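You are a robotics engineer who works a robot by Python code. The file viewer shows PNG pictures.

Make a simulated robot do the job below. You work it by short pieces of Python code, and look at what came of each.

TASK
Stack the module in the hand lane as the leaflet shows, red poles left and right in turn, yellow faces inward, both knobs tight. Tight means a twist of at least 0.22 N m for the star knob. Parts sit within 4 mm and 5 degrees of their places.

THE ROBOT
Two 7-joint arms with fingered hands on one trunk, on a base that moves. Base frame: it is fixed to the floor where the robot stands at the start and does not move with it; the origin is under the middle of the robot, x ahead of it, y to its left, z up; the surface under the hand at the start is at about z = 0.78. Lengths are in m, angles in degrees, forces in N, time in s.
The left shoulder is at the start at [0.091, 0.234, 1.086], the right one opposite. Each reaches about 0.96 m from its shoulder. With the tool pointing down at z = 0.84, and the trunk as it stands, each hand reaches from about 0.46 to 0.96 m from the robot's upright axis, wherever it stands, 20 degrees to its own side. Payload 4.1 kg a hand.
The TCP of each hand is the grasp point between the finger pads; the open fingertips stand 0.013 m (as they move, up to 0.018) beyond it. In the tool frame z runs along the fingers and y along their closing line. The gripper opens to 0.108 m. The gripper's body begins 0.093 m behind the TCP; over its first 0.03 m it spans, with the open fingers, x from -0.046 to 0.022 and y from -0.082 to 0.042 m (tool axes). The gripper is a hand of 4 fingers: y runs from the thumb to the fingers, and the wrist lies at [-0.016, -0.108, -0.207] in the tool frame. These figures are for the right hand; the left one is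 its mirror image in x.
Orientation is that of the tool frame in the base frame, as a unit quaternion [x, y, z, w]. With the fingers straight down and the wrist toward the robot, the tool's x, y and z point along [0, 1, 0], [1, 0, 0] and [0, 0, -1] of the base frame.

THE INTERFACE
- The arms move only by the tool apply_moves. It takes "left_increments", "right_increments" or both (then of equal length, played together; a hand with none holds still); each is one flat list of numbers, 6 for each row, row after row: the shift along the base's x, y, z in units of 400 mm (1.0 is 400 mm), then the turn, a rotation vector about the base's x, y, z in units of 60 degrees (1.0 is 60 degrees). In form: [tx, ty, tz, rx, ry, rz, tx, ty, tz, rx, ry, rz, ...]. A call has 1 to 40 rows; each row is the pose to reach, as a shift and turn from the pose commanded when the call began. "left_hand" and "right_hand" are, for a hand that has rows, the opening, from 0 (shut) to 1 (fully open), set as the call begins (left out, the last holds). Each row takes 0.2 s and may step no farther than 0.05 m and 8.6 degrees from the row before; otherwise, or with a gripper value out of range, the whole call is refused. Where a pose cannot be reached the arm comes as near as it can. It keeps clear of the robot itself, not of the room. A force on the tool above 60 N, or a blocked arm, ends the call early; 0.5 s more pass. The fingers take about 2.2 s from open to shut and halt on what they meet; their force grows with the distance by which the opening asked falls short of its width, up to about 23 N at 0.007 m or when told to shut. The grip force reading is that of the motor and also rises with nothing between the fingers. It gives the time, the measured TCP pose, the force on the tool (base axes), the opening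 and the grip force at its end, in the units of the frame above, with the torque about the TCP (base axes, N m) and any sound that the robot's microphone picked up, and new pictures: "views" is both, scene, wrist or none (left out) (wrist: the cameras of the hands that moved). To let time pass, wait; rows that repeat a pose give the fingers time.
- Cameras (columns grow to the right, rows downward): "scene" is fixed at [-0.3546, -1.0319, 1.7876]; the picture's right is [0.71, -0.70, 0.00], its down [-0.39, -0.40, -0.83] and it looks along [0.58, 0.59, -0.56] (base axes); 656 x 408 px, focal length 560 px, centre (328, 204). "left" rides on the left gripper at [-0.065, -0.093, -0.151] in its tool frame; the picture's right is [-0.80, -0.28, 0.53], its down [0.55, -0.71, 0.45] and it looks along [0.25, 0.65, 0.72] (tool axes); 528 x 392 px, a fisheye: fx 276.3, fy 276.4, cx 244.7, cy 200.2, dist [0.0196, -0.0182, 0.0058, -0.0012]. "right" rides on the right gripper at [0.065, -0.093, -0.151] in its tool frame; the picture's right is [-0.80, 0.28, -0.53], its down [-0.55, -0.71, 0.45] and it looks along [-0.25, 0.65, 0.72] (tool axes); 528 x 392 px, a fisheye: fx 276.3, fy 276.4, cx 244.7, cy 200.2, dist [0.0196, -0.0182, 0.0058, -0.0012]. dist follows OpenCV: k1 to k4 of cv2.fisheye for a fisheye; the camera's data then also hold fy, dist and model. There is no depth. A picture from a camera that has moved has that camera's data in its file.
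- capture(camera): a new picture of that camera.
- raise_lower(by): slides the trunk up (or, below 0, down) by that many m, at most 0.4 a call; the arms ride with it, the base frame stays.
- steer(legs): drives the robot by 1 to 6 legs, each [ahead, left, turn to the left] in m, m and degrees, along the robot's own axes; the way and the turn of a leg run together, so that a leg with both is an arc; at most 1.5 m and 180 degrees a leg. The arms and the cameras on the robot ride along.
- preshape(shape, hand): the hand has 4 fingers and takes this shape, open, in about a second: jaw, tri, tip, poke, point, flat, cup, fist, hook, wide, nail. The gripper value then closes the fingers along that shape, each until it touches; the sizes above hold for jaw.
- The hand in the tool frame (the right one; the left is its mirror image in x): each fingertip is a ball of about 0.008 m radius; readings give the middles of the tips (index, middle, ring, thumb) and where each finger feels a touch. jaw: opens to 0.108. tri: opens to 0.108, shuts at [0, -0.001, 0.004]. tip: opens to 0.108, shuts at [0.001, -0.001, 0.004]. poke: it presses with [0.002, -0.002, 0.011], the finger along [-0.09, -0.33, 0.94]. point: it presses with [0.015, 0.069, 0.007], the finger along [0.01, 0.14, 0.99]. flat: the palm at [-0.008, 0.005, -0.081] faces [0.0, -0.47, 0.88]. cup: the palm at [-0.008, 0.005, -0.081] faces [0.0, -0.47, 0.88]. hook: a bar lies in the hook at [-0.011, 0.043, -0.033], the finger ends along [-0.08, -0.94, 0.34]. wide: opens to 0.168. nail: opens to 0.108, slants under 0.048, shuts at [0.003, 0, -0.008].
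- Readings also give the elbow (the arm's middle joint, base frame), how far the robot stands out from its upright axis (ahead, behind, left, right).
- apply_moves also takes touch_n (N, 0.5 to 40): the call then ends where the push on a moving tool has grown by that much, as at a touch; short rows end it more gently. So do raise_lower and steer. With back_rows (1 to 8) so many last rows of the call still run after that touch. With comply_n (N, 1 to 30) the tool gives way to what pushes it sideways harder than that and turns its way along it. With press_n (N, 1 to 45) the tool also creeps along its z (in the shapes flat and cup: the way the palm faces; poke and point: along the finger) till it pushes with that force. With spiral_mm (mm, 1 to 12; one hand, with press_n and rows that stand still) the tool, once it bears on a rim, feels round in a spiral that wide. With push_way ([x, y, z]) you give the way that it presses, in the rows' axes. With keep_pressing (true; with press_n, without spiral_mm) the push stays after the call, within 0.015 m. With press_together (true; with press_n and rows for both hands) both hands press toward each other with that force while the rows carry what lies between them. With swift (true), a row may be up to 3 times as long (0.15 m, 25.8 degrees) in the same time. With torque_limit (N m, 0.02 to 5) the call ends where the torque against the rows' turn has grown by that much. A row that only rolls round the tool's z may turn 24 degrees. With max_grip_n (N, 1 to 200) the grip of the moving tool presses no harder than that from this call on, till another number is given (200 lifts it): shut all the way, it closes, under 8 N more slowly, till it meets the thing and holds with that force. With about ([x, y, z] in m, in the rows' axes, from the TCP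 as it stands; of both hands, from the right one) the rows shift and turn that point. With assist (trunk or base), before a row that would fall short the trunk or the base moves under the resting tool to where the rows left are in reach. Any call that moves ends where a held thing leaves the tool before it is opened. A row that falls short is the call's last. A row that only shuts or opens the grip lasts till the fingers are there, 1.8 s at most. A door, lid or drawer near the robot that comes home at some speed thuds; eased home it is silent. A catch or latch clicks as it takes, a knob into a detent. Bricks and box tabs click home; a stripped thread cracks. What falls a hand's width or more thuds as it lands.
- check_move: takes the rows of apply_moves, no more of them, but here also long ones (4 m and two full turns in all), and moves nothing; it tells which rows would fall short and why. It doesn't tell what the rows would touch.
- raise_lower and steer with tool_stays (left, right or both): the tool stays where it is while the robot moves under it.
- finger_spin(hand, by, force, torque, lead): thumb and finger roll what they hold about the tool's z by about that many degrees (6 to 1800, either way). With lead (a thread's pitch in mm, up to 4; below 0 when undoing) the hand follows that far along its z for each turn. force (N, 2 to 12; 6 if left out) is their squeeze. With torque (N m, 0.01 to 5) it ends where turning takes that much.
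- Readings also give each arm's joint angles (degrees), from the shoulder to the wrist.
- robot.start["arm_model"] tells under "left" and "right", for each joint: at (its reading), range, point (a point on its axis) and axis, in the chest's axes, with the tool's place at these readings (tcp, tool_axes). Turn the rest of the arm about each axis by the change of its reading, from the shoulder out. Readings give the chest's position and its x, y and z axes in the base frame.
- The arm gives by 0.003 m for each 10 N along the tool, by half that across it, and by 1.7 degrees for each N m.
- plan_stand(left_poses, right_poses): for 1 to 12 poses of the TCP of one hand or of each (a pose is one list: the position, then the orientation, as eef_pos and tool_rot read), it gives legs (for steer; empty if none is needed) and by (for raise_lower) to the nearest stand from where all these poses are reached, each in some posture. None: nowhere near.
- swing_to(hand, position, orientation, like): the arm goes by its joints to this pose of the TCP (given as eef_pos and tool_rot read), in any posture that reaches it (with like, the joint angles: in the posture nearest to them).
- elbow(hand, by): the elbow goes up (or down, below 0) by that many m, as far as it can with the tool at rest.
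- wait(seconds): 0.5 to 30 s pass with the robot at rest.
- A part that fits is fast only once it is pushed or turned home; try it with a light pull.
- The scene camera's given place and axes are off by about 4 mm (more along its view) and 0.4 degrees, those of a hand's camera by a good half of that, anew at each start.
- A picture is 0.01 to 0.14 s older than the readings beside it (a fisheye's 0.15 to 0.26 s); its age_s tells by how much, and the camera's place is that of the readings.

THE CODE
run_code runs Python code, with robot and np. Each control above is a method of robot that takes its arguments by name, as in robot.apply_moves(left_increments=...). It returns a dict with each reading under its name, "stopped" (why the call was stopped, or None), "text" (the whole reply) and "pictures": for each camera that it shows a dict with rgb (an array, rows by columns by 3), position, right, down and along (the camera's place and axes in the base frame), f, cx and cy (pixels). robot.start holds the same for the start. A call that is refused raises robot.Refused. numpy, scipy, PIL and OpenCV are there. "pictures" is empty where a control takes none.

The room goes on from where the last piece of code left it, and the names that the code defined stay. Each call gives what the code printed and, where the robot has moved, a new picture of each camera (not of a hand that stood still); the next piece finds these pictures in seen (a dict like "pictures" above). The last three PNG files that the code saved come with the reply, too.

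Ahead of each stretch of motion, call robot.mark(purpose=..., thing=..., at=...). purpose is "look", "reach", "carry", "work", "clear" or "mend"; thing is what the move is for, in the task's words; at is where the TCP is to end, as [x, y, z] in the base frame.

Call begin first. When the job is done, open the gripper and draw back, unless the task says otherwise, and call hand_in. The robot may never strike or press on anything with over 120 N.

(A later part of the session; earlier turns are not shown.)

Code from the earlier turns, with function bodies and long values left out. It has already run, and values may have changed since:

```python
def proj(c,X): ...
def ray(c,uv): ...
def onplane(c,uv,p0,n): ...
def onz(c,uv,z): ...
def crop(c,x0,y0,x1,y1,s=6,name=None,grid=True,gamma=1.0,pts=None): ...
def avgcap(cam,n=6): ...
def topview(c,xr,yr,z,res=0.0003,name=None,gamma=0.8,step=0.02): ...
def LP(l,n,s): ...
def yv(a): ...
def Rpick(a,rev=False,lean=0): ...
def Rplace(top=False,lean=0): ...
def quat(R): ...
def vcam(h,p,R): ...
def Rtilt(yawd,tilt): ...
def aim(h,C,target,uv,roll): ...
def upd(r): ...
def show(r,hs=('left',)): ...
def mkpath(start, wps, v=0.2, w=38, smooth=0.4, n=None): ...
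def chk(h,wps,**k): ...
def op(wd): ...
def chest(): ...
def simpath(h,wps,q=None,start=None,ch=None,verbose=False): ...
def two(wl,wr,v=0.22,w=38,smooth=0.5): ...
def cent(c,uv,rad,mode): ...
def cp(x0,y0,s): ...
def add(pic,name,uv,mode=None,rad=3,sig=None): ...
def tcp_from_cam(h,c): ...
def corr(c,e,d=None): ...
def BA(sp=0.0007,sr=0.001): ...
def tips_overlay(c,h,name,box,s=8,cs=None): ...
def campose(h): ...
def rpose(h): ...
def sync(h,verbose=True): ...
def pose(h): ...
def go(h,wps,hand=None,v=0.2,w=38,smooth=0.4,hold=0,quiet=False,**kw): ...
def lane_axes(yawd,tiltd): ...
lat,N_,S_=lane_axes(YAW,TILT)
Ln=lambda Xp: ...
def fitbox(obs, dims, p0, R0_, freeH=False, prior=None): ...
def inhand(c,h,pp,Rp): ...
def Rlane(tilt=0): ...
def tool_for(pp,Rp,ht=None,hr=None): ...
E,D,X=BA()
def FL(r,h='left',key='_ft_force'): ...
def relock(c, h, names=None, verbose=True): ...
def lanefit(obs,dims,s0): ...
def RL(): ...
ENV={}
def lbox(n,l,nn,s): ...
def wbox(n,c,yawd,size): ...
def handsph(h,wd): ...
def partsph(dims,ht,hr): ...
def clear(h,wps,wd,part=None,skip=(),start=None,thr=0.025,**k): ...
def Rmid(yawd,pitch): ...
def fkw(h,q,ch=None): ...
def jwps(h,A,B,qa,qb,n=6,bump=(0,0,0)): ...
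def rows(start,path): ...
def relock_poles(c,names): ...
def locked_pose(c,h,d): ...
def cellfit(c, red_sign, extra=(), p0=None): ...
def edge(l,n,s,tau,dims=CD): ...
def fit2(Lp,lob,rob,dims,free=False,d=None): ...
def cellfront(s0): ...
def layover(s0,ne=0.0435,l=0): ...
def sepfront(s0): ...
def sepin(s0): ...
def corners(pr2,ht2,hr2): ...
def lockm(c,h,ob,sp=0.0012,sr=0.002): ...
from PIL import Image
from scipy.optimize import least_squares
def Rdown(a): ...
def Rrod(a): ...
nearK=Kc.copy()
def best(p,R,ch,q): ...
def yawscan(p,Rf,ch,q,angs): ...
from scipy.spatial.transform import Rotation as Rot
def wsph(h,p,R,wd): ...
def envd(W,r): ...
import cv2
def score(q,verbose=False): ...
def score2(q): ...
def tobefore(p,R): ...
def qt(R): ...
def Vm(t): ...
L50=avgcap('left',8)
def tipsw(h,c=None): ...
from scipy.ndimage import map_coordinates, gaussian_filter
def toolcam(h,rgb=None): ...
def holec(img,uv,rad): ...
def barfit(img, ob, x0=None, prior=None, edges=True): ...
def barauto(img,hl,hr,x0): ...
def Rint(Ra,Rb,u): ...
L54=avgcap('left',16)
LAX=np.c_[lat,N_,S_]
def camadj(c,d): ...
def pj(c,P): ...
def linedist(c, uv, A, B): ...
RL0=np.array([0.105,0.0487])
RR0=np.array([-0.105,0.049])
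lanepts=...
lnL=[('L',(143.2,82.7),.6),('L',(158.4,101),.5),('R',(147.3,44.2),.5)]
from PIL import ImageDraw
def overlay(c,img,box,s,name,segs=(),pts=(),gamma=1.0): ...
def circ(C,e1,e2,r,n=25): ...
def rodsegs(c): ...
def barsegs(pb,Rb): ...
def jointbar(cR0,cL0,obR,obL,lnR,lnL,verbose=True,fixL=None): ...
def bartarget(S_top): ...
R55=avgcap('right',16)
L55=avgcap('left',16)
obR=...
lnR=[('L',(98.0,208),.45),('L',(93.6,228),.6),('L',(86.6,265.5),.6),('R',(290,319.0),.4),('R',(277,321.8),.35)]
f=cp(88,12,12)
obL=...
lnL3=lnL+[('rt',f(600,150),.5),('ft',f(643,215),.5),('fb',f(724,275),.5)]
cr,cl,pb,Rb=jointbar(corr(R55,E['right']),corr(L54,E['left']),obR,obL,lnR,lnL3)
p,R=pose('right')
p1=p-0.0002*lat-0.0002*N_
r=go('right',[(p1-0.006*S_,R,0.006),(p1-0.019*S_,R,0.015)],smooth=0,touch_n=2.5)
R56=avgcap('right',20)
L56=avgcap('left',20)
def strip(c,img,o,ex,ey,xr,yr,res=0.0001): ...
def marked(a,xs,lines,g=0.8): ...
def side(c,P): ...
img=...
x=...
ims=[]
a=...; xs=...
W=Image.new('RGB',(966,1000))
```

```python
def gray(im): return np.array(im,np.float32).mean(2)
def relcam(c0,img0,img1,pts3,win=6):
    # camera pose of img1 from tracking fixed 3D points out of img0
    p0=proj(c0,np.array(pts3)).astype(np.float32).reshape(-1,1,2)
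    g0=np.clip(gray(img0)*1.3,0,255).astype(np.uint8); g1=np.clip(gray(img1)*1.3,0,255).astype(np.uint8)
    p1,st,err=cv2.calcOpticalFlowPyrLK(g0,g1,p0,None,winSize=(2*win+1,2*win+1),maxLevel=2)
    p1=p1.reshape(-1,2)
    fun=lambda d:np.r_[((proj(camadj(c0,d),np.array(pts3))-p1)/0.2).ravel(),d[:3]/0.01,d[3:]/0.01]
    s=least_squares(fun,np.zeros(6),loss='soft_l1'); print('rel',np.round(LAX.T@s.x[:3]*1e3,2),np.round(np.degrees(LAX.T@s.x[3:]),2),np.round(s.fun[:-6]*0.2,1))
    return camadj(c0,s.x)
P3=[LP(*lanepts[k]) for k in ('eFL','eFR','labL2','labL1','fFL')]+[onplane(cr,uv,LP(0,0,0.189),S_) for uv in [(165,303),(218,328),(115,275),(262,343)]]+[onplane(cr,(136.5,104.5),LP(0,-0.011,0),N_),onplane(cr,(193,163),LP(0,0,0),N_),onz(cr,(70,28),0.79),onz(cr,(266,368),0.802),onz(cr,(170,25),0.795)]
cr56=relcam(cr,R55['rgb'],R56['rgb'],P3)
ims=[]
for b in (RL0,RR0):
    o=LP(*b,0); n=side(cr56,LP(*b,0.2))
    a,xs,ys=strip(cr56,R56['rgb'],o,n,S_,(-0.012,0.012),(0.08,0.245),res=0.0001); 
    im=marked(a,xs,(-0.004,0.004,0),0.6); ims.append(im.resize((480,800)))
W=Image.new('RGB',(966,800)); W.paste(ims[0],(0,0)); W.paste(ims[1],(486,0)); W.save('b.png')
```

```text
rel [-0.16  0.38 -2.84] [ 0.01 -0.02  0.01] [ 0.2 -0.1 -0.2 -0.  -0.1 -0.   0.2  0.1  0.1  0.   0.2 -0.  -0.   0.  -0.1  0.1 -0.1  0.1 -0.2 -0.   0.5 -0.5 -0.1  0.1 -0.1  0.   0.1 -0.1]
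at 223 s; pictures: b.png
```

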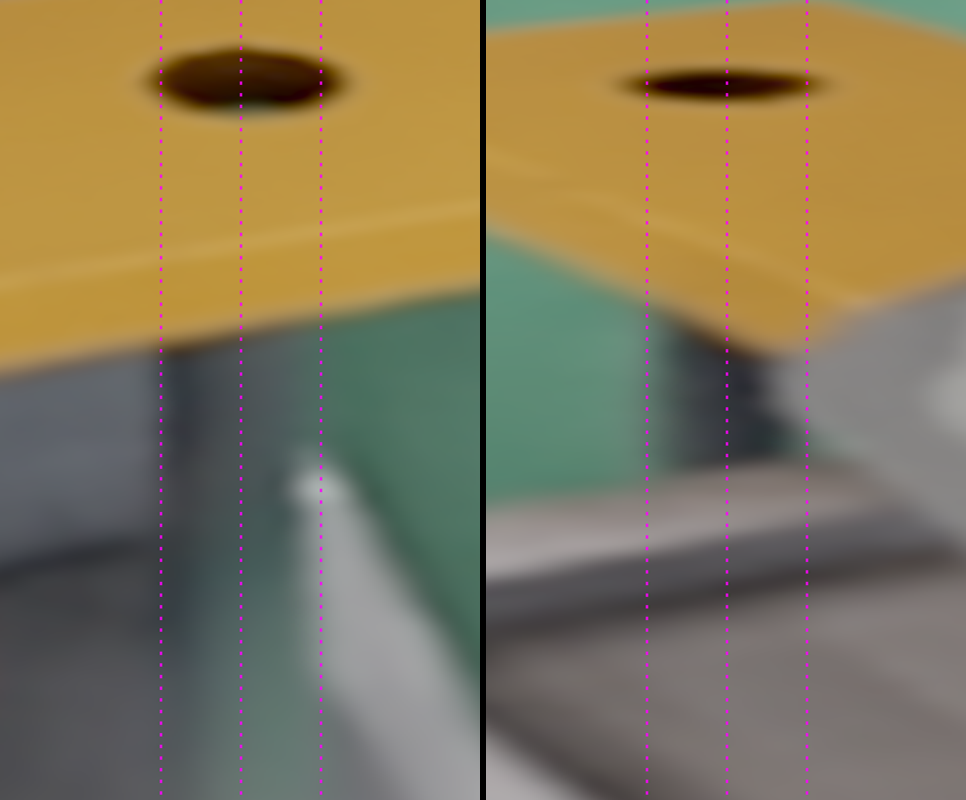

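```python
p,R=pose('right')
p1=p-0.0004*lat-0.00065*N_
r=go('right',[(p1,R,0.003),(p1-0.004*S_,R,0.005),(p1-0.022*S_,R,0.02),(p1-0.0275*S_,R,0.008)],smooth=0,touch_n=3.0)
print(FL(r,'right'), r['right_ft_torque'], r['right_fingertips'], np.round(Ln(np.array(r['right_eef_pos'])),4))
R57=avgcap('right',6); L57=avgcap('left',6)
crop(R57,30,90,400,392,3,'a.png')
crop(L57,70,5,180,115,9,'c.png')
```

```text
t 225.7 stopped: stopped in row 11 (right hand): the force on the tool changed by as much as was asked; the commanded pose now lies on the row's line, as far along as the tool got
  right p [0.4665, -0.0509, 1.0447] q [0.673, 0.714, -0.147, -0.127] F [-1.0, 0.2, -3.2] T [0.04, -0.06, 0.03] w 0.0283 g 22.4 J [78.6, 30.5, -59.6, 94.4, -110.7, 98.0, -107.5]
  > right_touch: [[0.0105, 0.0167, 0.0043], [-0.0092, 0.0181, 0.0038], -, [-0.0007, -0.0188, 0.0035]]
  > right joints allow a turn about the tool's z of: [130.0, -50.0]
  > stopped in row 11 (right hand): the force on the tool changed by as much as was asked; the commanded pose now lies on the row's line, as far along as the tool got
sync right cam [ 0.4667 -0.0494  1.0455] read-cam [-0.2 -1.5 -0.8] [-0.16  0.01 -0.17] cam-cmd [ -5.8   0.2 -15.4] [ 0.11 -0.06 -0.01]
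[ 0.3 -0.4 -3.3] [0.04, -0.06, 0.03] [[0.0103, 0.0216, 0.0038], [-0.0085, 0.0211, 0.0043], [-0.0274, -0.0049, -0.0709], [-0.0012, -0.0236, 0.0033]] [-0.001   0.0499  0.2125]
at 226 s; pictures: scene, right, a.png, c.png
```

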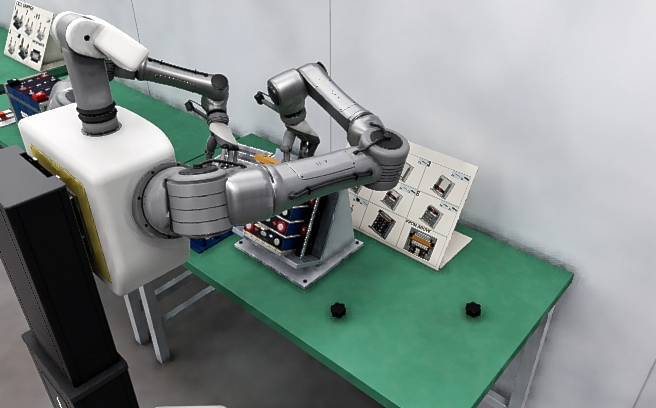

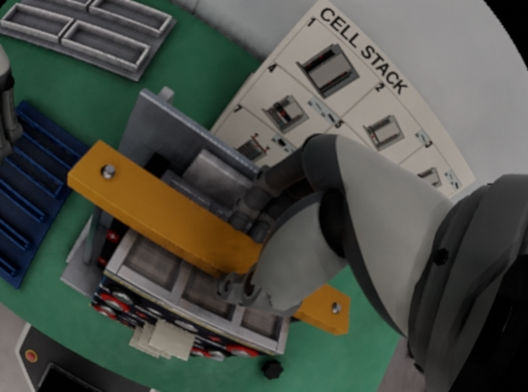

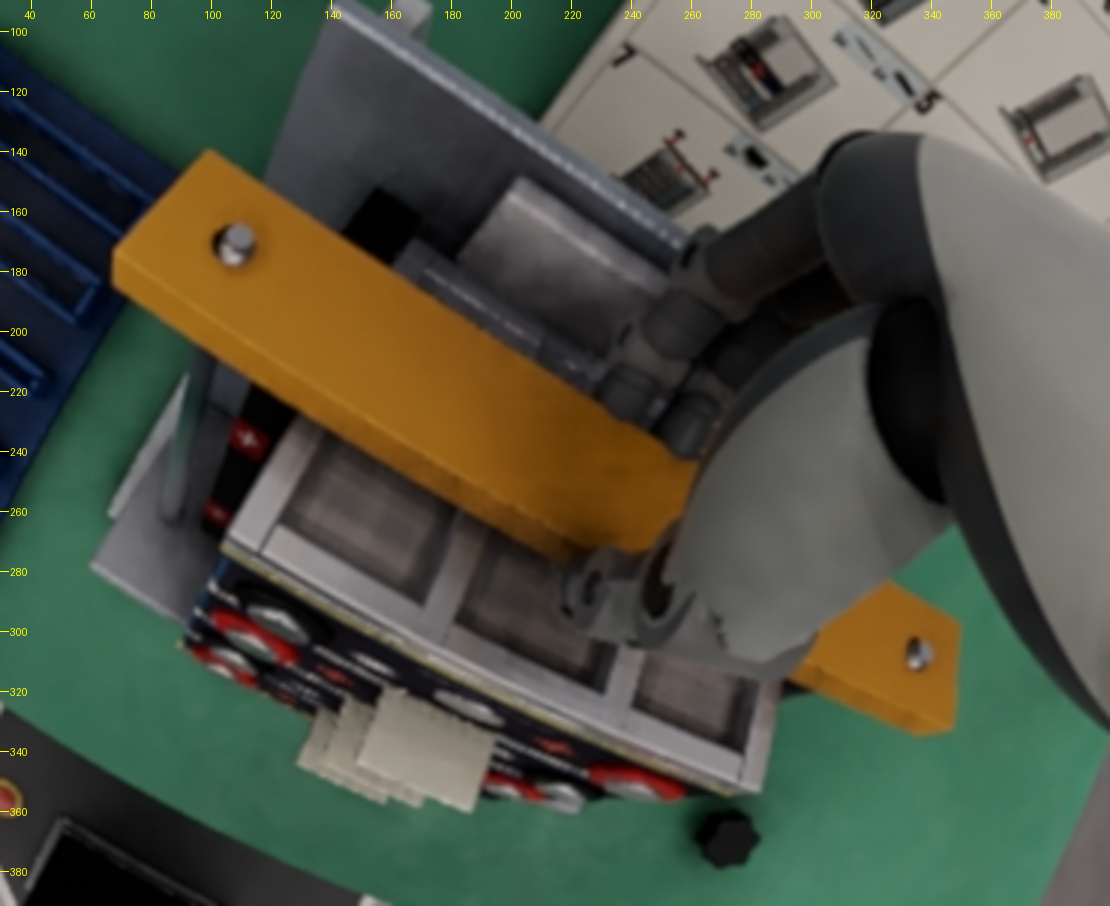

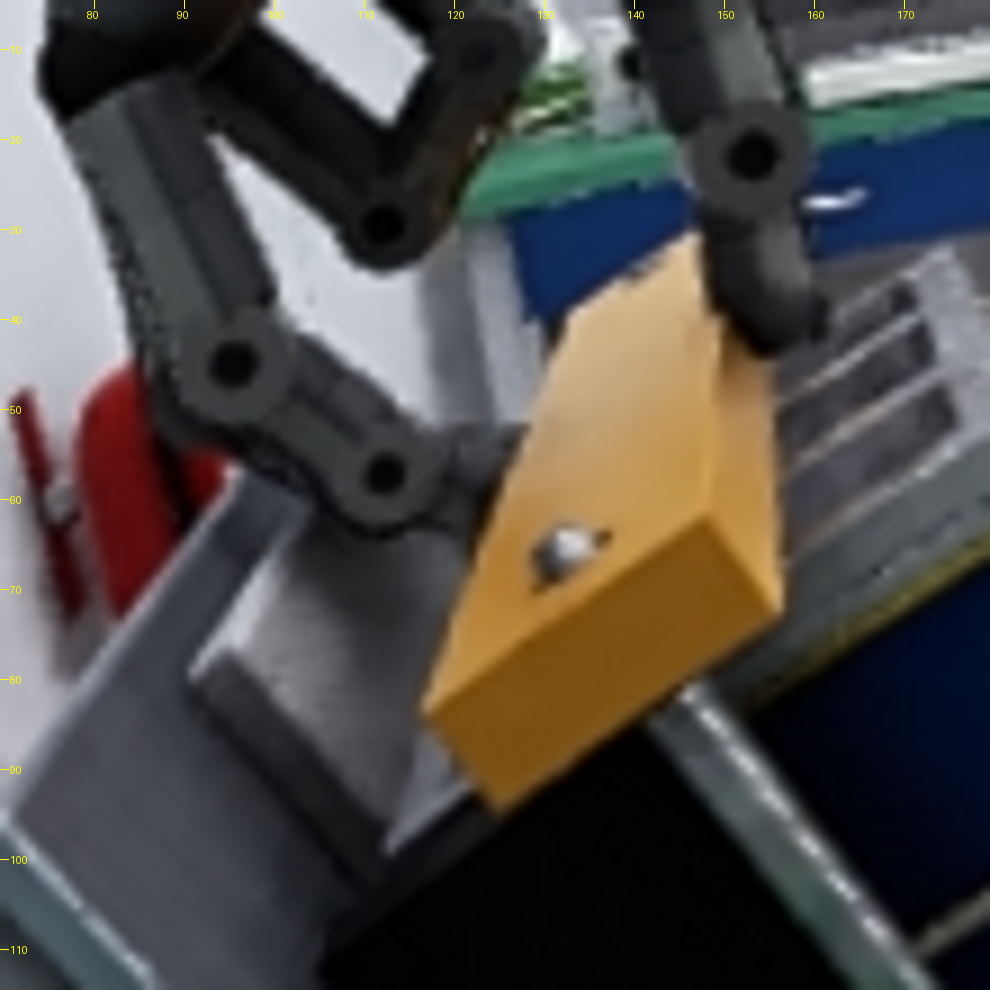

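```python
p,R=pose('right')
p1=p-0.0004*lat-0.0002*N_
r=go('right',[(p1-0.002*S_,R,0.01),(p1-0.007*S_,R,0.012),(p1-0.0115*S_,R,0.006)],smooth=0,touch_n=5.0)
print(FL(r,'right'), r['right_ft_torque'], r['right_fingertips'], np.round(Ln(np.array(r['right_eef_pos'])),4))
R58=avgcap('right',6); L58=avgcap('left',6)
crop(R58,30,90,400,392,3,'a.png')
crop(L58,70,5,190,125,8,'c.png')
```

```text
t 227.1 stopped: stopped in row 4 (right hand): the force on the tool changed by as much as was asked; the commanded pose now lies on the row's line, as far along as the tool got
  right p [0.4648, -0.0504, 1.0428] q [0.672, 0.715, -0.146, -0.126] F [-2.7, 2.0, -0.3] T [0.03, -0.12, 0.13] w 0.0265 g 23.3 J [78.3, 30.6, -59.8, 94.9, -110.9, 97.7, -107.3]
  > right_touch: [[0.0097, 0.0177, 0.0047], [-0.0104, 0.0171, 0.0041], -, [-0.0015, -0.0196, 0.0035]]
  > right joints allow a turn about the tool's z of: [130.0, -50.0]
  > stopped in row 4 (right hand): the force on the tool changed by as much as was asked; the commanded pose now lies on the row's line, as far along as the tool got
sync right cam [ 0.4652 -0.051   1.0419] read-cam [-0.4  0.6  0.9] [-0.18  0.02 -0.12] cam-cmd [-1.5 -1.6 -3.6] [ 0.05 -0.16  0.11]
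[ 2.2  2.2 -1.3] [0.03, -0.12, 0.13] [[0.01, 0.0219, 0.0047], [-0.0093, 0.0221, 0.004], [-0.0274, -0.0049, -0.0709], [-0.0012, -0.0236, 0.0033]] [-0.0004  0.0507  0.2101]
at 227 s; pictures: scene, a.png, c.png
```

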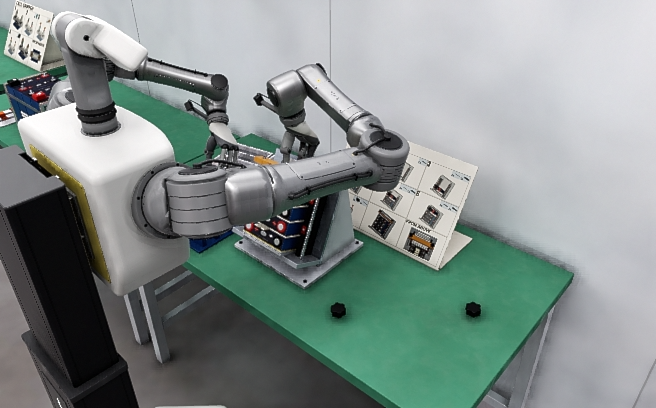

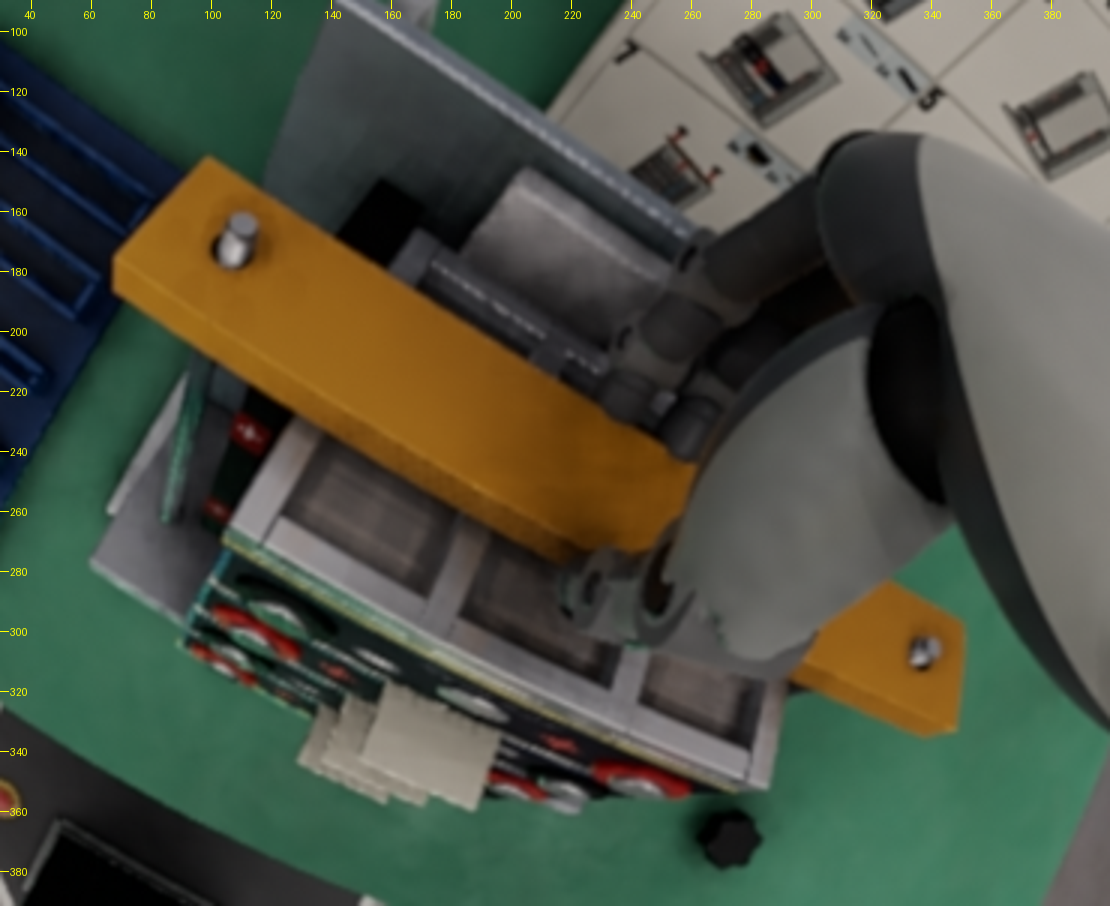

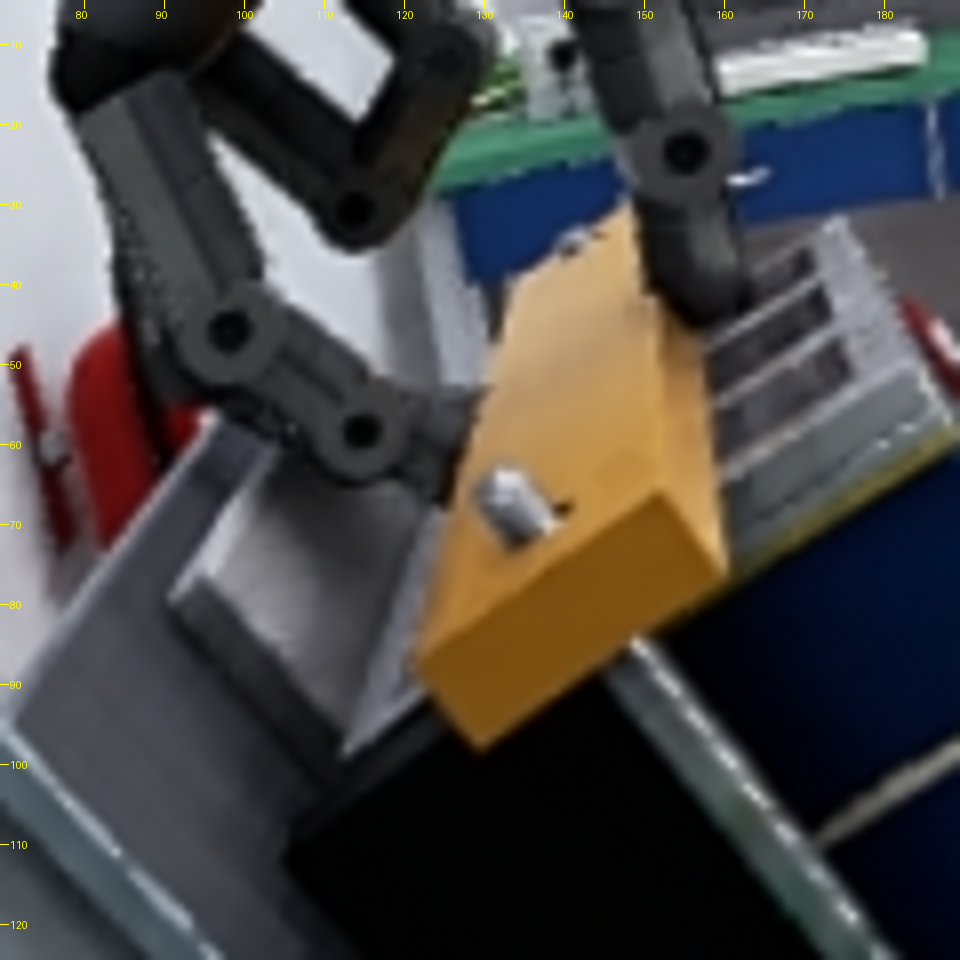

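```python
ENV['bar']=(LP(0,0.049,0.196),LAX,np.array([0.125,0.018,0.007]))
p,R=pose('right')
Rk=Rdown(-33.5)
pk=np.r_[nearK[:2],0.855]
wp=[(p+0.010*S_+0.0015*N_,R,0.017),(p+0.04*S_+0.01*N_,R,0.08),(np.array([0.40,-0.17,1.085]),Rint(R,Rk,0.35)),(np.array([0.365,-0.30,0.99]),Rint(R,Rk,0.8)),(pk,Rk)]
clear('right',wp,0.042,thr=0.04,skip=('bar',))
o=simpath('right',wp); print(np.round(o[0]),o[1],o[2])
o=chk('right',wp+[(np.r_[nearK[:2],0.798],Rk)])
```

```text
clear {'hand-back': (4, 0.0), 'hand-strip': (-5, 0.0), 'hand-gusset': (11, 0.0), 'hand-stack': (9, 0.0), 'hand-rod-1': (20, 0.41)} rows 18
[  83.   51. -115.  132. -142.   87.  -32.] 5.615714803192475 4.795518496962315e-16
rows 20
every row is in reach
right fingertips at the last pose, as now bent (base frame): [[0.387, -0.328, 0.792], [0.376, -0.344, 0.793], [0.345, -0.343, 0.868], [0.343, -0.311, 0.794]]
at 227 s; pictures: scene
```

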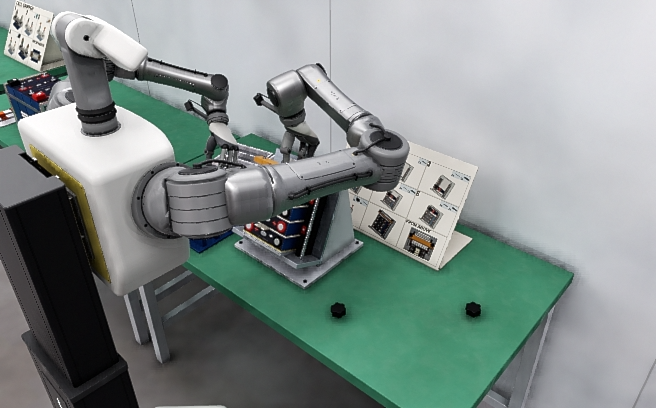

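```python
robot.mark(purpose='clear',thing='clamp bar',at=[float(x) for x in wp[1][0]])
r=go('right',[(p+0.0008*S_+0.001*N_,R,0.003),(p+0.012*S_+0.0015*N_,R,0.03)],hand=op(0.042),smooth=0)
print(FL(r,'right'), r.get('right_touch'))
L59=avgcap('left',6); R59=avgcap('right',4)
crop(L59,70,5,190,125,8,'c.png'); crop(R59,30,90,400,392,3,'a.png')
```

```text
t 229.4 stopped: None
  right p [0.4691, -0.0497, 1.0547] q [0.673, 0.714, -0.147, -0.126] F [-2.4, 0.8, 2.2] T [0.01, -0.07, 0.02] w 0.0455 g 0.0 J [79.5, 30.6, -59.3, 93.8, -110.0, 98.3, -107.8]
  > right_touch: [-, [-0.0087, 0.0502, 0.001], -, -]
  > right joints allow a turn about the tool's z of: [130.0, -50.0]
[1.  3.  1.1] [None, [-0.0087, 0.0502, 0.001], None, None]
at 229 s; pictures: scene, right, c.png, a.png
```

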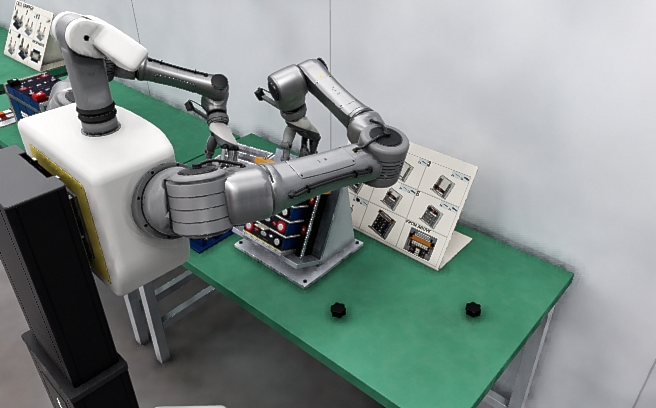

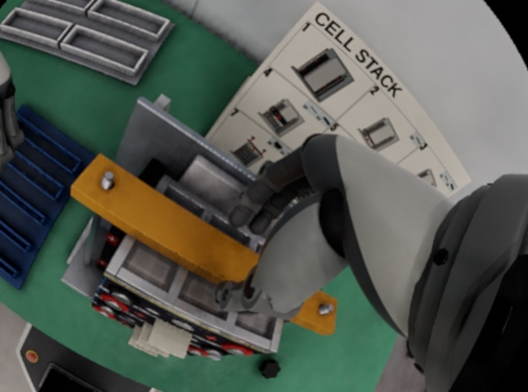

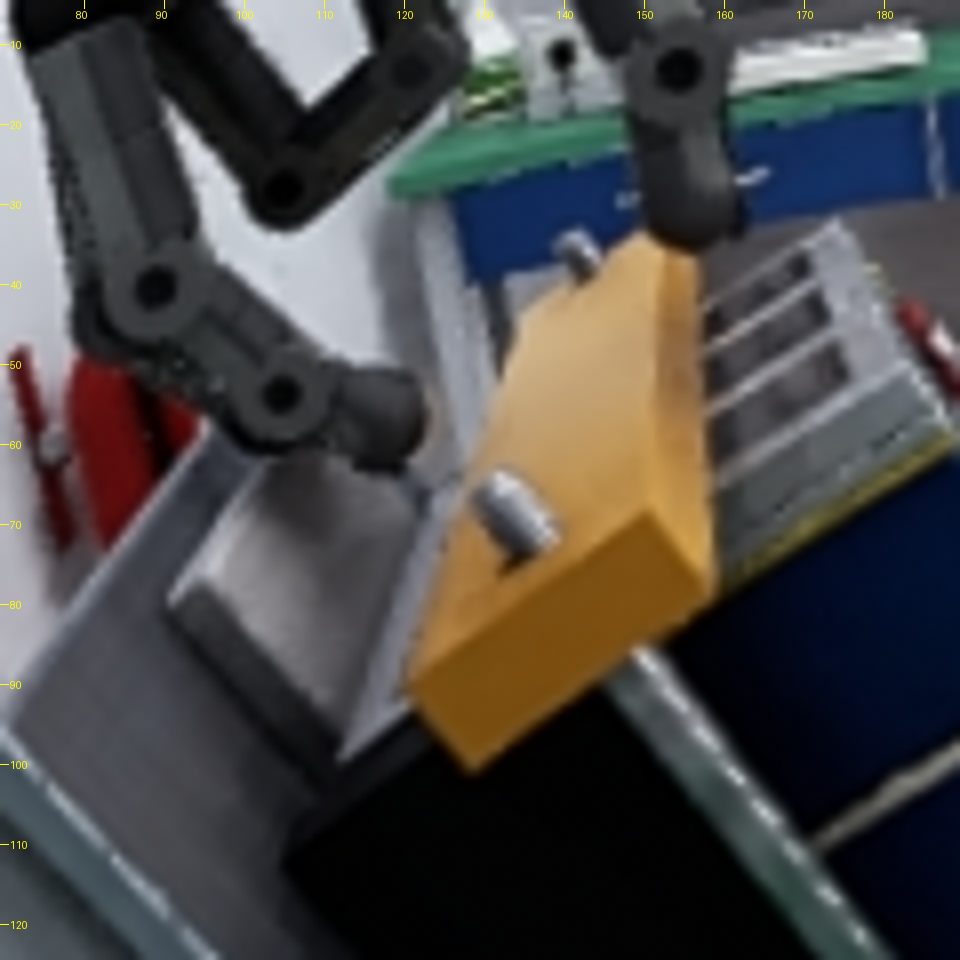

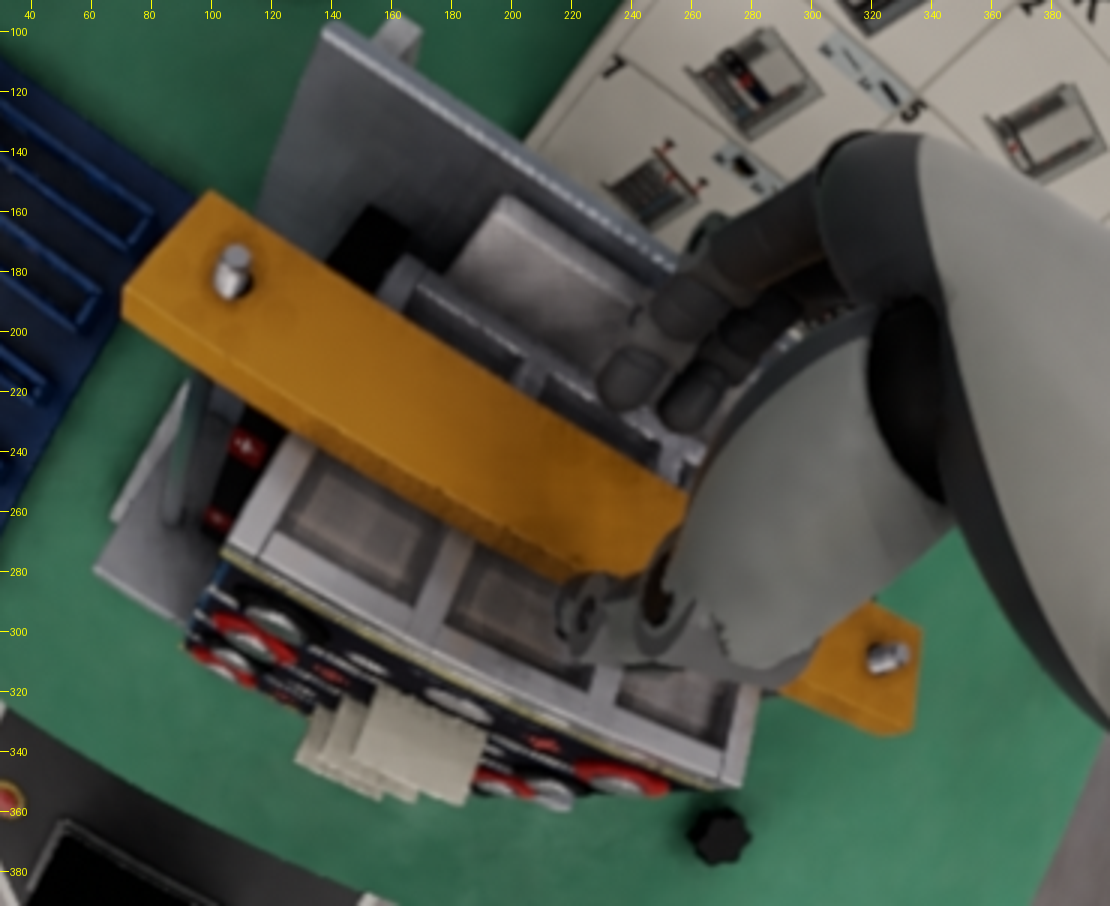

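```python
for nm,uv in {'LF':(150.3,68.5),'LFb':(158.7,79.3),'LB':(120.5,90),'LBb':(128.5,101)}.items():
    print(nm,np.round(Ln(onplane(cl,uv,LP(0.125,0,0),lat)),4))
p,R=pose('right')
wp=[(p+0.008*S_+0.006*N_,R,0.04),(p+0.035*S_+0.018*N_,R,0.1),(np.array([0.40,-0.17,1.085]),Rint(R,Rk,0.35)),(np.array([0.365,-0.30,0.99]),Rint(R,Rk,0.8)),(pk,Rk)]
robot.mark(purpose='reach',thing='star knob',at=[float(nearK[0]),float(nearK[1]),0.799])
r=go('right',wp,v=0.2,w=32)
r=robot.preshape(shape='tip',hand='right'); upd(r); print(r['right_fingertips'], r['right_gripper_width'])
R60=avgcap('right',8); L60=avgcap('left',8)
crop(R60,150,190,300,340,7,'a.png',gamma=0.6); crop(L60,70,5,190,125,8,'c.png')
```

```text
LF [0.125  0.0648 0.2046]
LFb [0.125  0.0652 0.1912]
LB [0.125  0.0306 0.2046]
LBb [0.125  0.0297 0.1909]
t 233.6 stopped: None
  right p [0.3639, -0.324, 0.8551] q [0.882, 0.471, -0.004, -0.003] F [-0.5, -0.1, -0.4] T [0.0, 0.0, 0.01] w 0.0436 g 0.2 J [55.0, 58.9, -80.3, 133.7, -148.4, 100.7, -56.9]
  > right joints allow a turn about the tool's z of: [320.0, -140.0]
[[0.0, 0.0609, 0.0033], [-0.0102, -0.0043, -0.0492], [-0.0267, -0.0074, -0.0599], [-0.0069, -0.0605, 0.0021]] 0.1032
at 235 s; pictures: scene, right, a.png, c.png
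```

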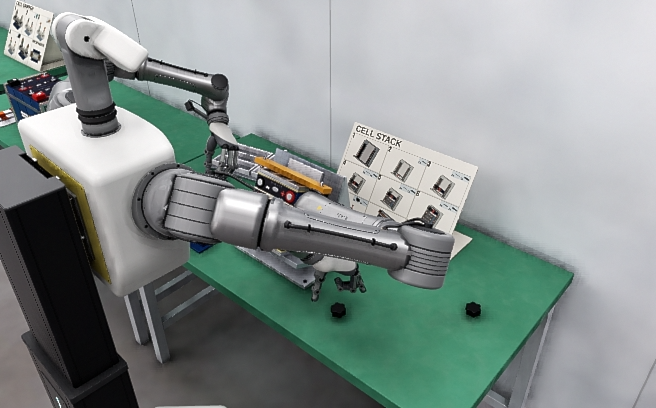

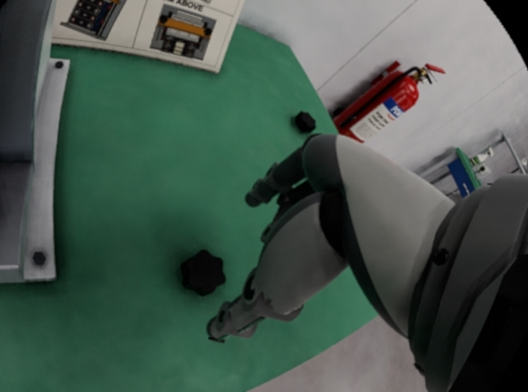

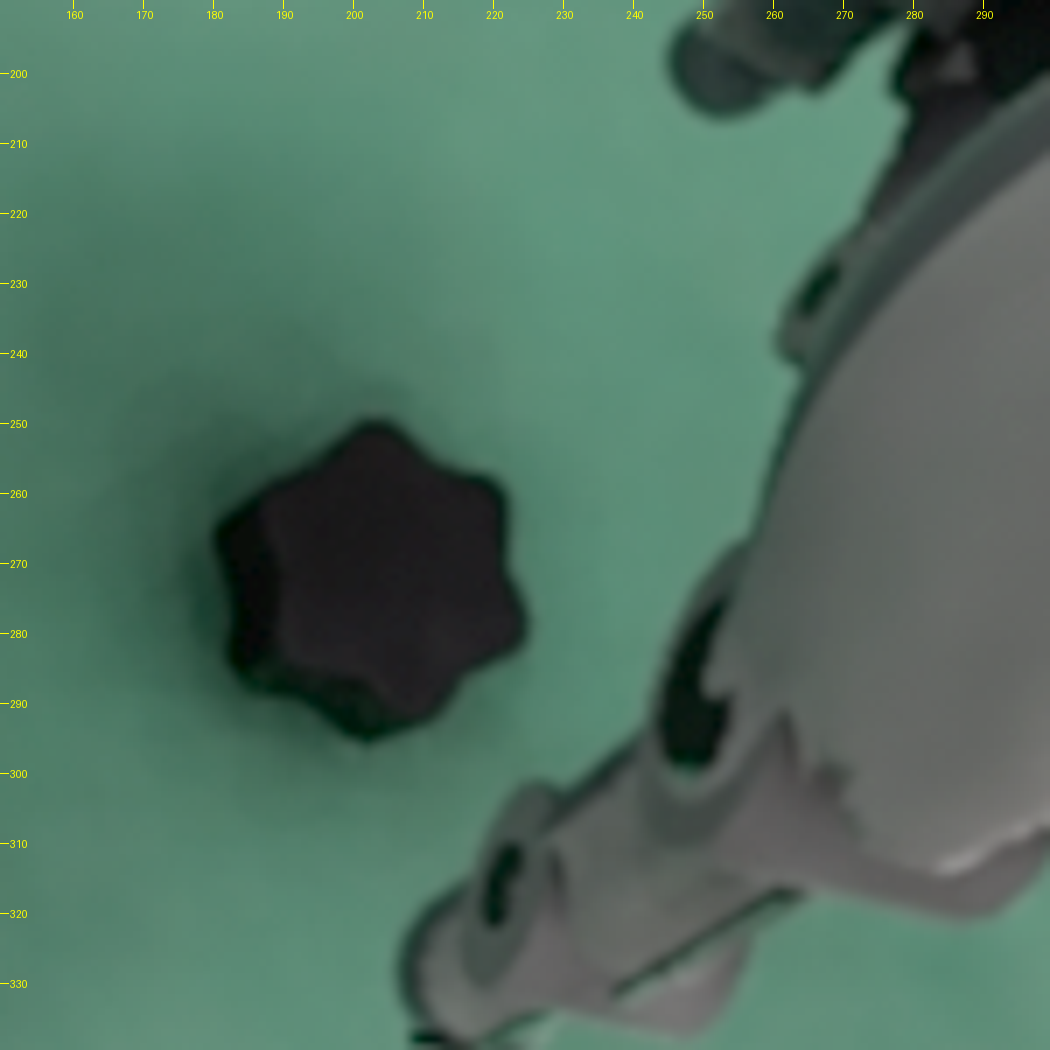

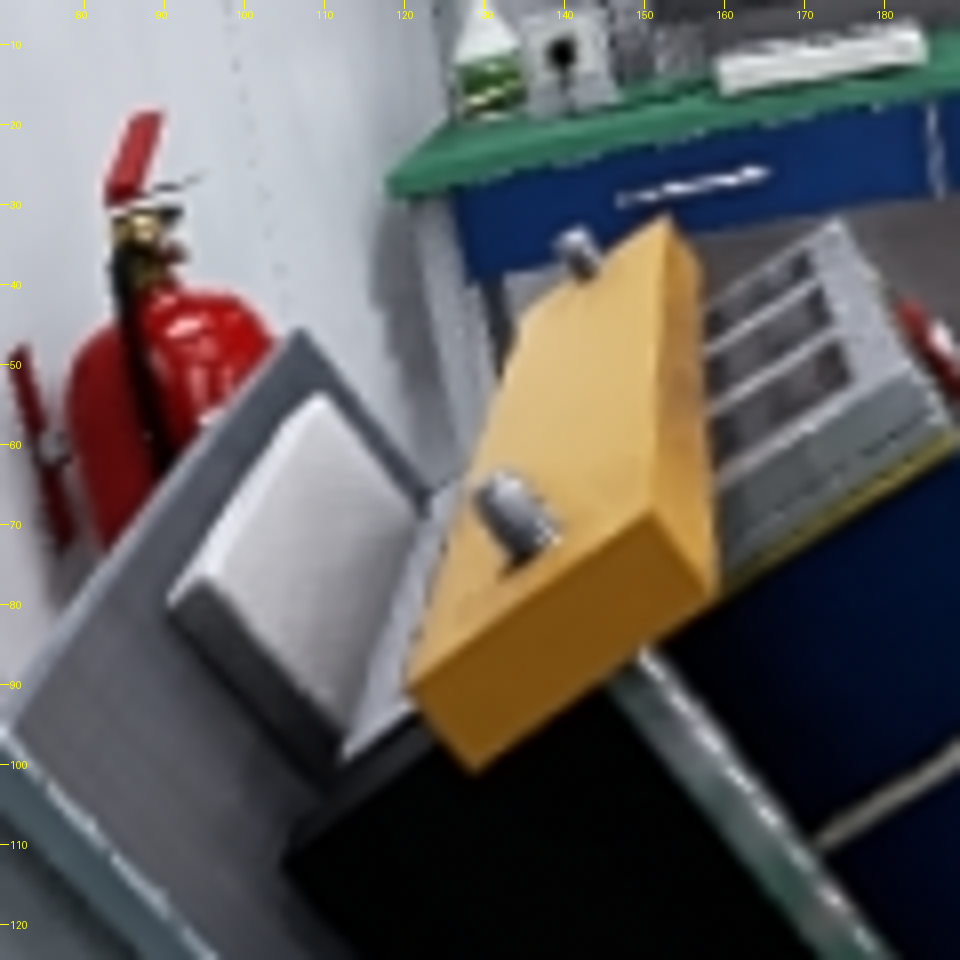

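```python
KN=dict(ro=0.0190,ri=0.0158,H=0.014)
def kprof(th,ro,ri): return ri+(ro-ri)*((1+np.cos(6*th))/2)**1.3
def rays(c,UV): return np.array([np.ravel(ray(c,u)) for u in UV])
def ksd(C,Dv,top,Rk_,ph,ro,ri,H):
    # knob frame: z along the tool's z (from the top face down)
    c=(C-top)@Rk_; d=Dv@Rk_
    zs=np.linspace(0.0003,H-0.0003,12); t=(zs[None]-c[2])/d[:,2:3]
    x=c[0]+t*d[:,0:1]; y=c[1]+t*d[:,1:2]
    return (np.hypot(x,y)-kprof(np.arctan2(y,x)-ph,ro,ri)).min(1)
def outline(img,uv,rmax,angs=None,ch=1):
    g=np.array(img[...,ch],float); o=[]
    for a in np.radians(np.arange(0,360,4) if angs is None else angs):
        rs=np.arange(6,rmax,0.1); v=map_coordinates(g,[uv[1]+rs*np.sin(a),uv[0]+rs*np.cos(a)],order=3)
        gr=np.gradient(gaussian_filter(v,3)); i=gr.argmax(); o.append((uv[0]+rs[i]*np.cos(a),uv[1]+rs[i]*np.sin(a)))
    return np.array(o)
c=corr(R60,E['right']); UV=outline(R60['rgb'],(203,272),32); Dv=rays(c,UV); C=np.array(c['position'])
p,R=pose('right')
for zt in (0.800,0.802,0.804):
    fun=lambda x:ksd(C,Dv,np.r_[x[:2],zt],Rdown(0),x[2],x[3],x[4],x[5])/0.0003
    s=least_squares(fun,np.r_[nearK[:2],np.radians(33.5),0.019,0.0158,0.014],loss='soft_l1',x_scale=[1,1,50,1,1,1])
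    print(zt,np.round(s.x[:2],4),'phase',round(np.degrees(s.x[2]),1),np.round(s.x[3:]*1e3,1),round(s.fun.std(),2))
print(tcp_from_cam('right',R60)[0],p)
```

```text
0.8 [ 0.365  -0.3249] phase 31.3 [20.  16.4 16.9] 0.63
0.802 [ 0.3645 -0.3238] phase 31.3 [19.8 16.3 16.7] 0.62
0.804 [ 0.3641 -0.3228] phase 31.3 [19.6 16.1 16.6] 0.62
[ 0.3641 -0.3235  0.8556] [ 0.3631 -0.3231  0.855 ]
at 235 s; pictures: none, as the robot has not moved
```

```python
p,R=pose('right'); pc,Rc=tcp_from_cam('right',R60)
Rk=Rdown(-31.3)
tgt=np.array([0.3645,-0.3238,0.7985])+0.5*(p-pc)+Rk@np.array([0.0007,0.0003,0])
r=go('right',[(tgt+[0,0,0.02],Rk,0.05),(tgt,Rk,0.035)],hand=op(0.048))
print(r['right_fingertips'])
R61=avgcap('right',4); crop(R61,170,180,320,330,7,'a.png',gamma=0.6)
```

```text
t 236.7 stopped: None
  right p [0.3654, -0.3239, 0.7975] q [0.873, 0.489, -0.003, -0.003] F [-0.8, 0.2, 0.5] T [0.01, -0.01, -0.02] w 0.0474 g 0.1 J [50.9, 56.4, -84.4, 128.1, -156.1, 95.0, -57.8]
  > right joints allow a turn about the tool's z of: [320.0, -150.0]
[[-0.0001, 0.031, 0.0035], [-0.0084, -0.0037, -0.051], [-0.0275, -0.0073, -0.0589], [-0.0029, -0.0315, 0.0032]]
at 237 s; pictures: scene, right, a.png
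```

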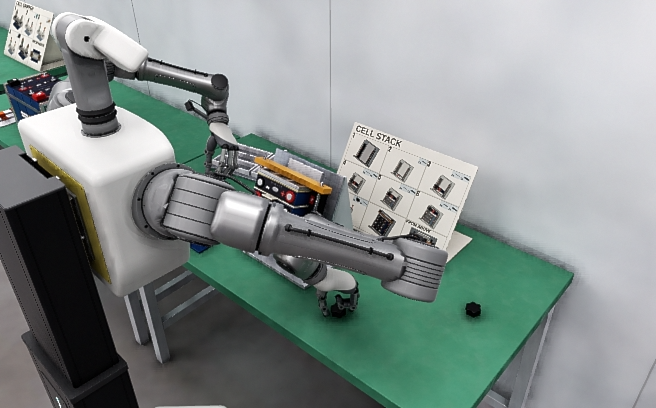

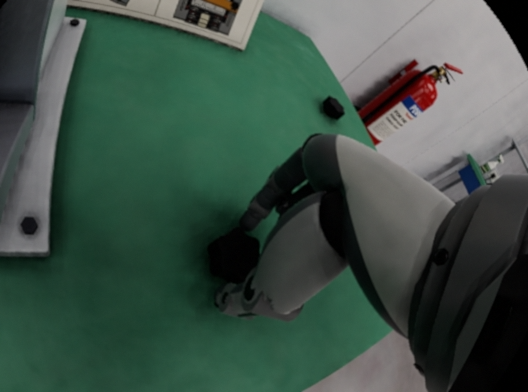

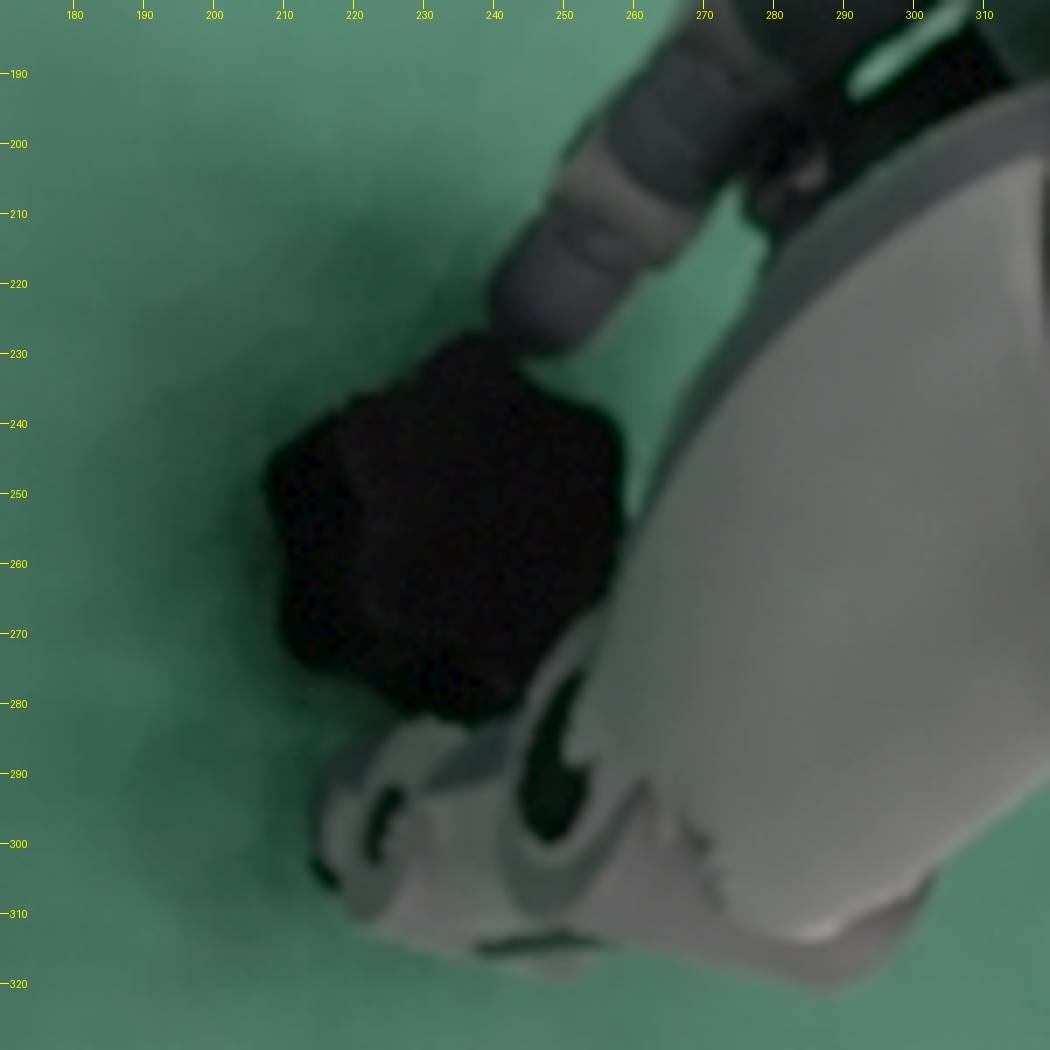

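```python
angs=list(range(112,272,4))+list(range(300,352,4))
UV2=outline(R61['rgb'],(234,255),34,angs)
pts3=[X['hFR'],X['hBR'],onz(c,(219,70),0.782),onz(c,(304,121),0.795),onz(c,(52,279),0.788),onz(c,(180,40),0.80)]
c2=corr(R61,E['right']); D2=rays(c2,UV2); C2=np.array(c2['position'])
fun=lambda x:np.r_[ksd(C,Dv,x[:3],Rdown(0),x[3],x[4],x[5],x[6]),ksd(C2,D2,x[:3],Rdown(0),x[3],x[4],x[5],x[6])]/0.0003
s=least_squares(fun,np.r_[0.3645,-0.3238,0.802,np.radians(31),0.019,0.0158,0.014],loss='soft_l1',x_scale=[1,1,1,50,1,1,1]); print(np.round(s.x,4),s.fun.std())
KN=dict(ro=0.0197,ri=0.0162,H=0.0165)
def knobin(img,UV,x0=(0,0,-0.004,0),zprior=(-0.004,0.001),tilt=False):
    ct=toolcam('right',img); Dt=rays(ct,UV); Ct=np.array(ct['position'])
    def fun(x):
        Rk_=Rot.from_rotvec([x[4],x[5],0]).as_matrix()
        return np.r_[ksd(Ct,Dt,x[:3],Rk_,x[3],KN['ro'],KN['ri'],KN['H'])/0.0004,(x[2]-zprior[0])/zprior[1],x[4:]/(0.05 if tilt else 0.002)]
    s=least_squares(fun,np.r_[x0,0,0],loss='soft_l1',x_scale=[1,1,1,50,50,50]); print('knob top in tool',np.round(s.x[:3]*1e3,2),'phase',round(np.degrees(s.x[3]),1),'tilt',np.round(np.degrees(s.x[4:]),1),round(s.fun.std(),2)); return s.x
xk=knobin(R61['rgb'],UV2,zprior=(-0.0045,0.001))
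xk=knobin(R61['rgb'],UV2,zprior=(-0.0045,0.01))
```

```text
[ 0.3653 -0.3262  0.7978  0.5464  0.02    0.0165  0.0178] 2.201582490456371
knob top in tool [ 0.42 -1.52 -4.98] phase 0.1 tilt [-0. -0.] 2.36
knob top in tool [ 0.46 -1.6  -5.12] phase 0.1 tilt [-0. -0.] 2.36
at 237 s; pictures: none, as the robot has not moved
```

```python
r=go('right',[],hand=0,hold=2)
print(r['right_fingertips'])
R62=avgcap('right',6); crop(R62,170,180,320,330,7,'a.png',gamma=0.5)
p,R=pose('right')
kS=np.array([[0,0,0.006,0.021]])
for a0 in (25,15):
    Rt=Rrod(a0)
    wp=[(p+[0,0,0.03],R,0.08),(np.array([0.385,-0.30,0.98]),Rint(R,Rt,0.4)),(LP(-0.15,0.075,0.27),Rint(R,Rt,0.85)),(LP(-0.105,0.049,0.252),Rt,0.1)]
    clear('right',wp,0.03,part=kS,thr=0.04,skip=('nK','table'),w=32)
    o=chk('right',wp+[(LP(-0.105,0.049,0.228),Rt),(LP(-0.105,0.049,0.228),Rrod(a0-60)),(LP(-0.105,0.049,0.228),Rrod(a0-120))],w=32)
```

```text
t 238.4 stopped: None
  right p [0.3653, -0.3239, 0.7974] q [0.873, 0.489, -0.003, -0.003] F [-0.4, -0.1, -0.1] T [-0.01, -0.02, 0.0] w 0.0322 g 10.3 J [50.8, 56.4, -84.4, 128.1, -156.1, 95.0, -57.8]
  > left_mean force: [0.12, -0.1, -0.09]
  > right_mean force: [0.05, 0.06, -0.07]
  > right_touch: [[0.0012, 0.0197, 0.0044], -, -, [-0.0001, -0.0184, 0.0031]]
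  > right joints allow a turn about the tool's z of: [320.0, -150.0]
[[0.0005, 0.0233, 0.004], [-0.0089, -0.0037, -0.0591], [-0.0268, -0.0052, -0.068], [-0.0006, -0.0242, 0.0024]]
clear {'hand-bar': (37, 0.65), 'hand-rod-1': (30, 0.92), 'hand-back': (25, 0.98), 'hand-strip': (39, 0.98), 'part-bar': (22, 0.98), 'part-rod-1': (10, 0.98), 'part-rail-1': (39, 0.98)} rows 16
rows 35
every row is in reach
right fingertips at the last pose, as now bent (base frame): [[0.48, -0.179, 1.055], [0.498, -0.149, 1.115], [0.485, -0.146, 1.13], [0.48, -0.131, 1.055]]
clear {'hand-bar': (37, 0.98), 'hand-rod-1': (30, 0.92), 'hand-back': (28, 0.98), 'part-bar': (22, 0.98), 'part-rod-1': (10, 0.98), 'part-rail-1': (39, 0.98)} rows 16
rows 35
every row is in reach
right fingertips at the last pose, as now bent (base frame): [[0.477, -0.178, 1.057], [0.499, -0.147, 1.115], [0.486, -0.142, 1.129], [0.484, -0.131, 1.053]]
at 238 s; pictures: scene, right, a.png
```

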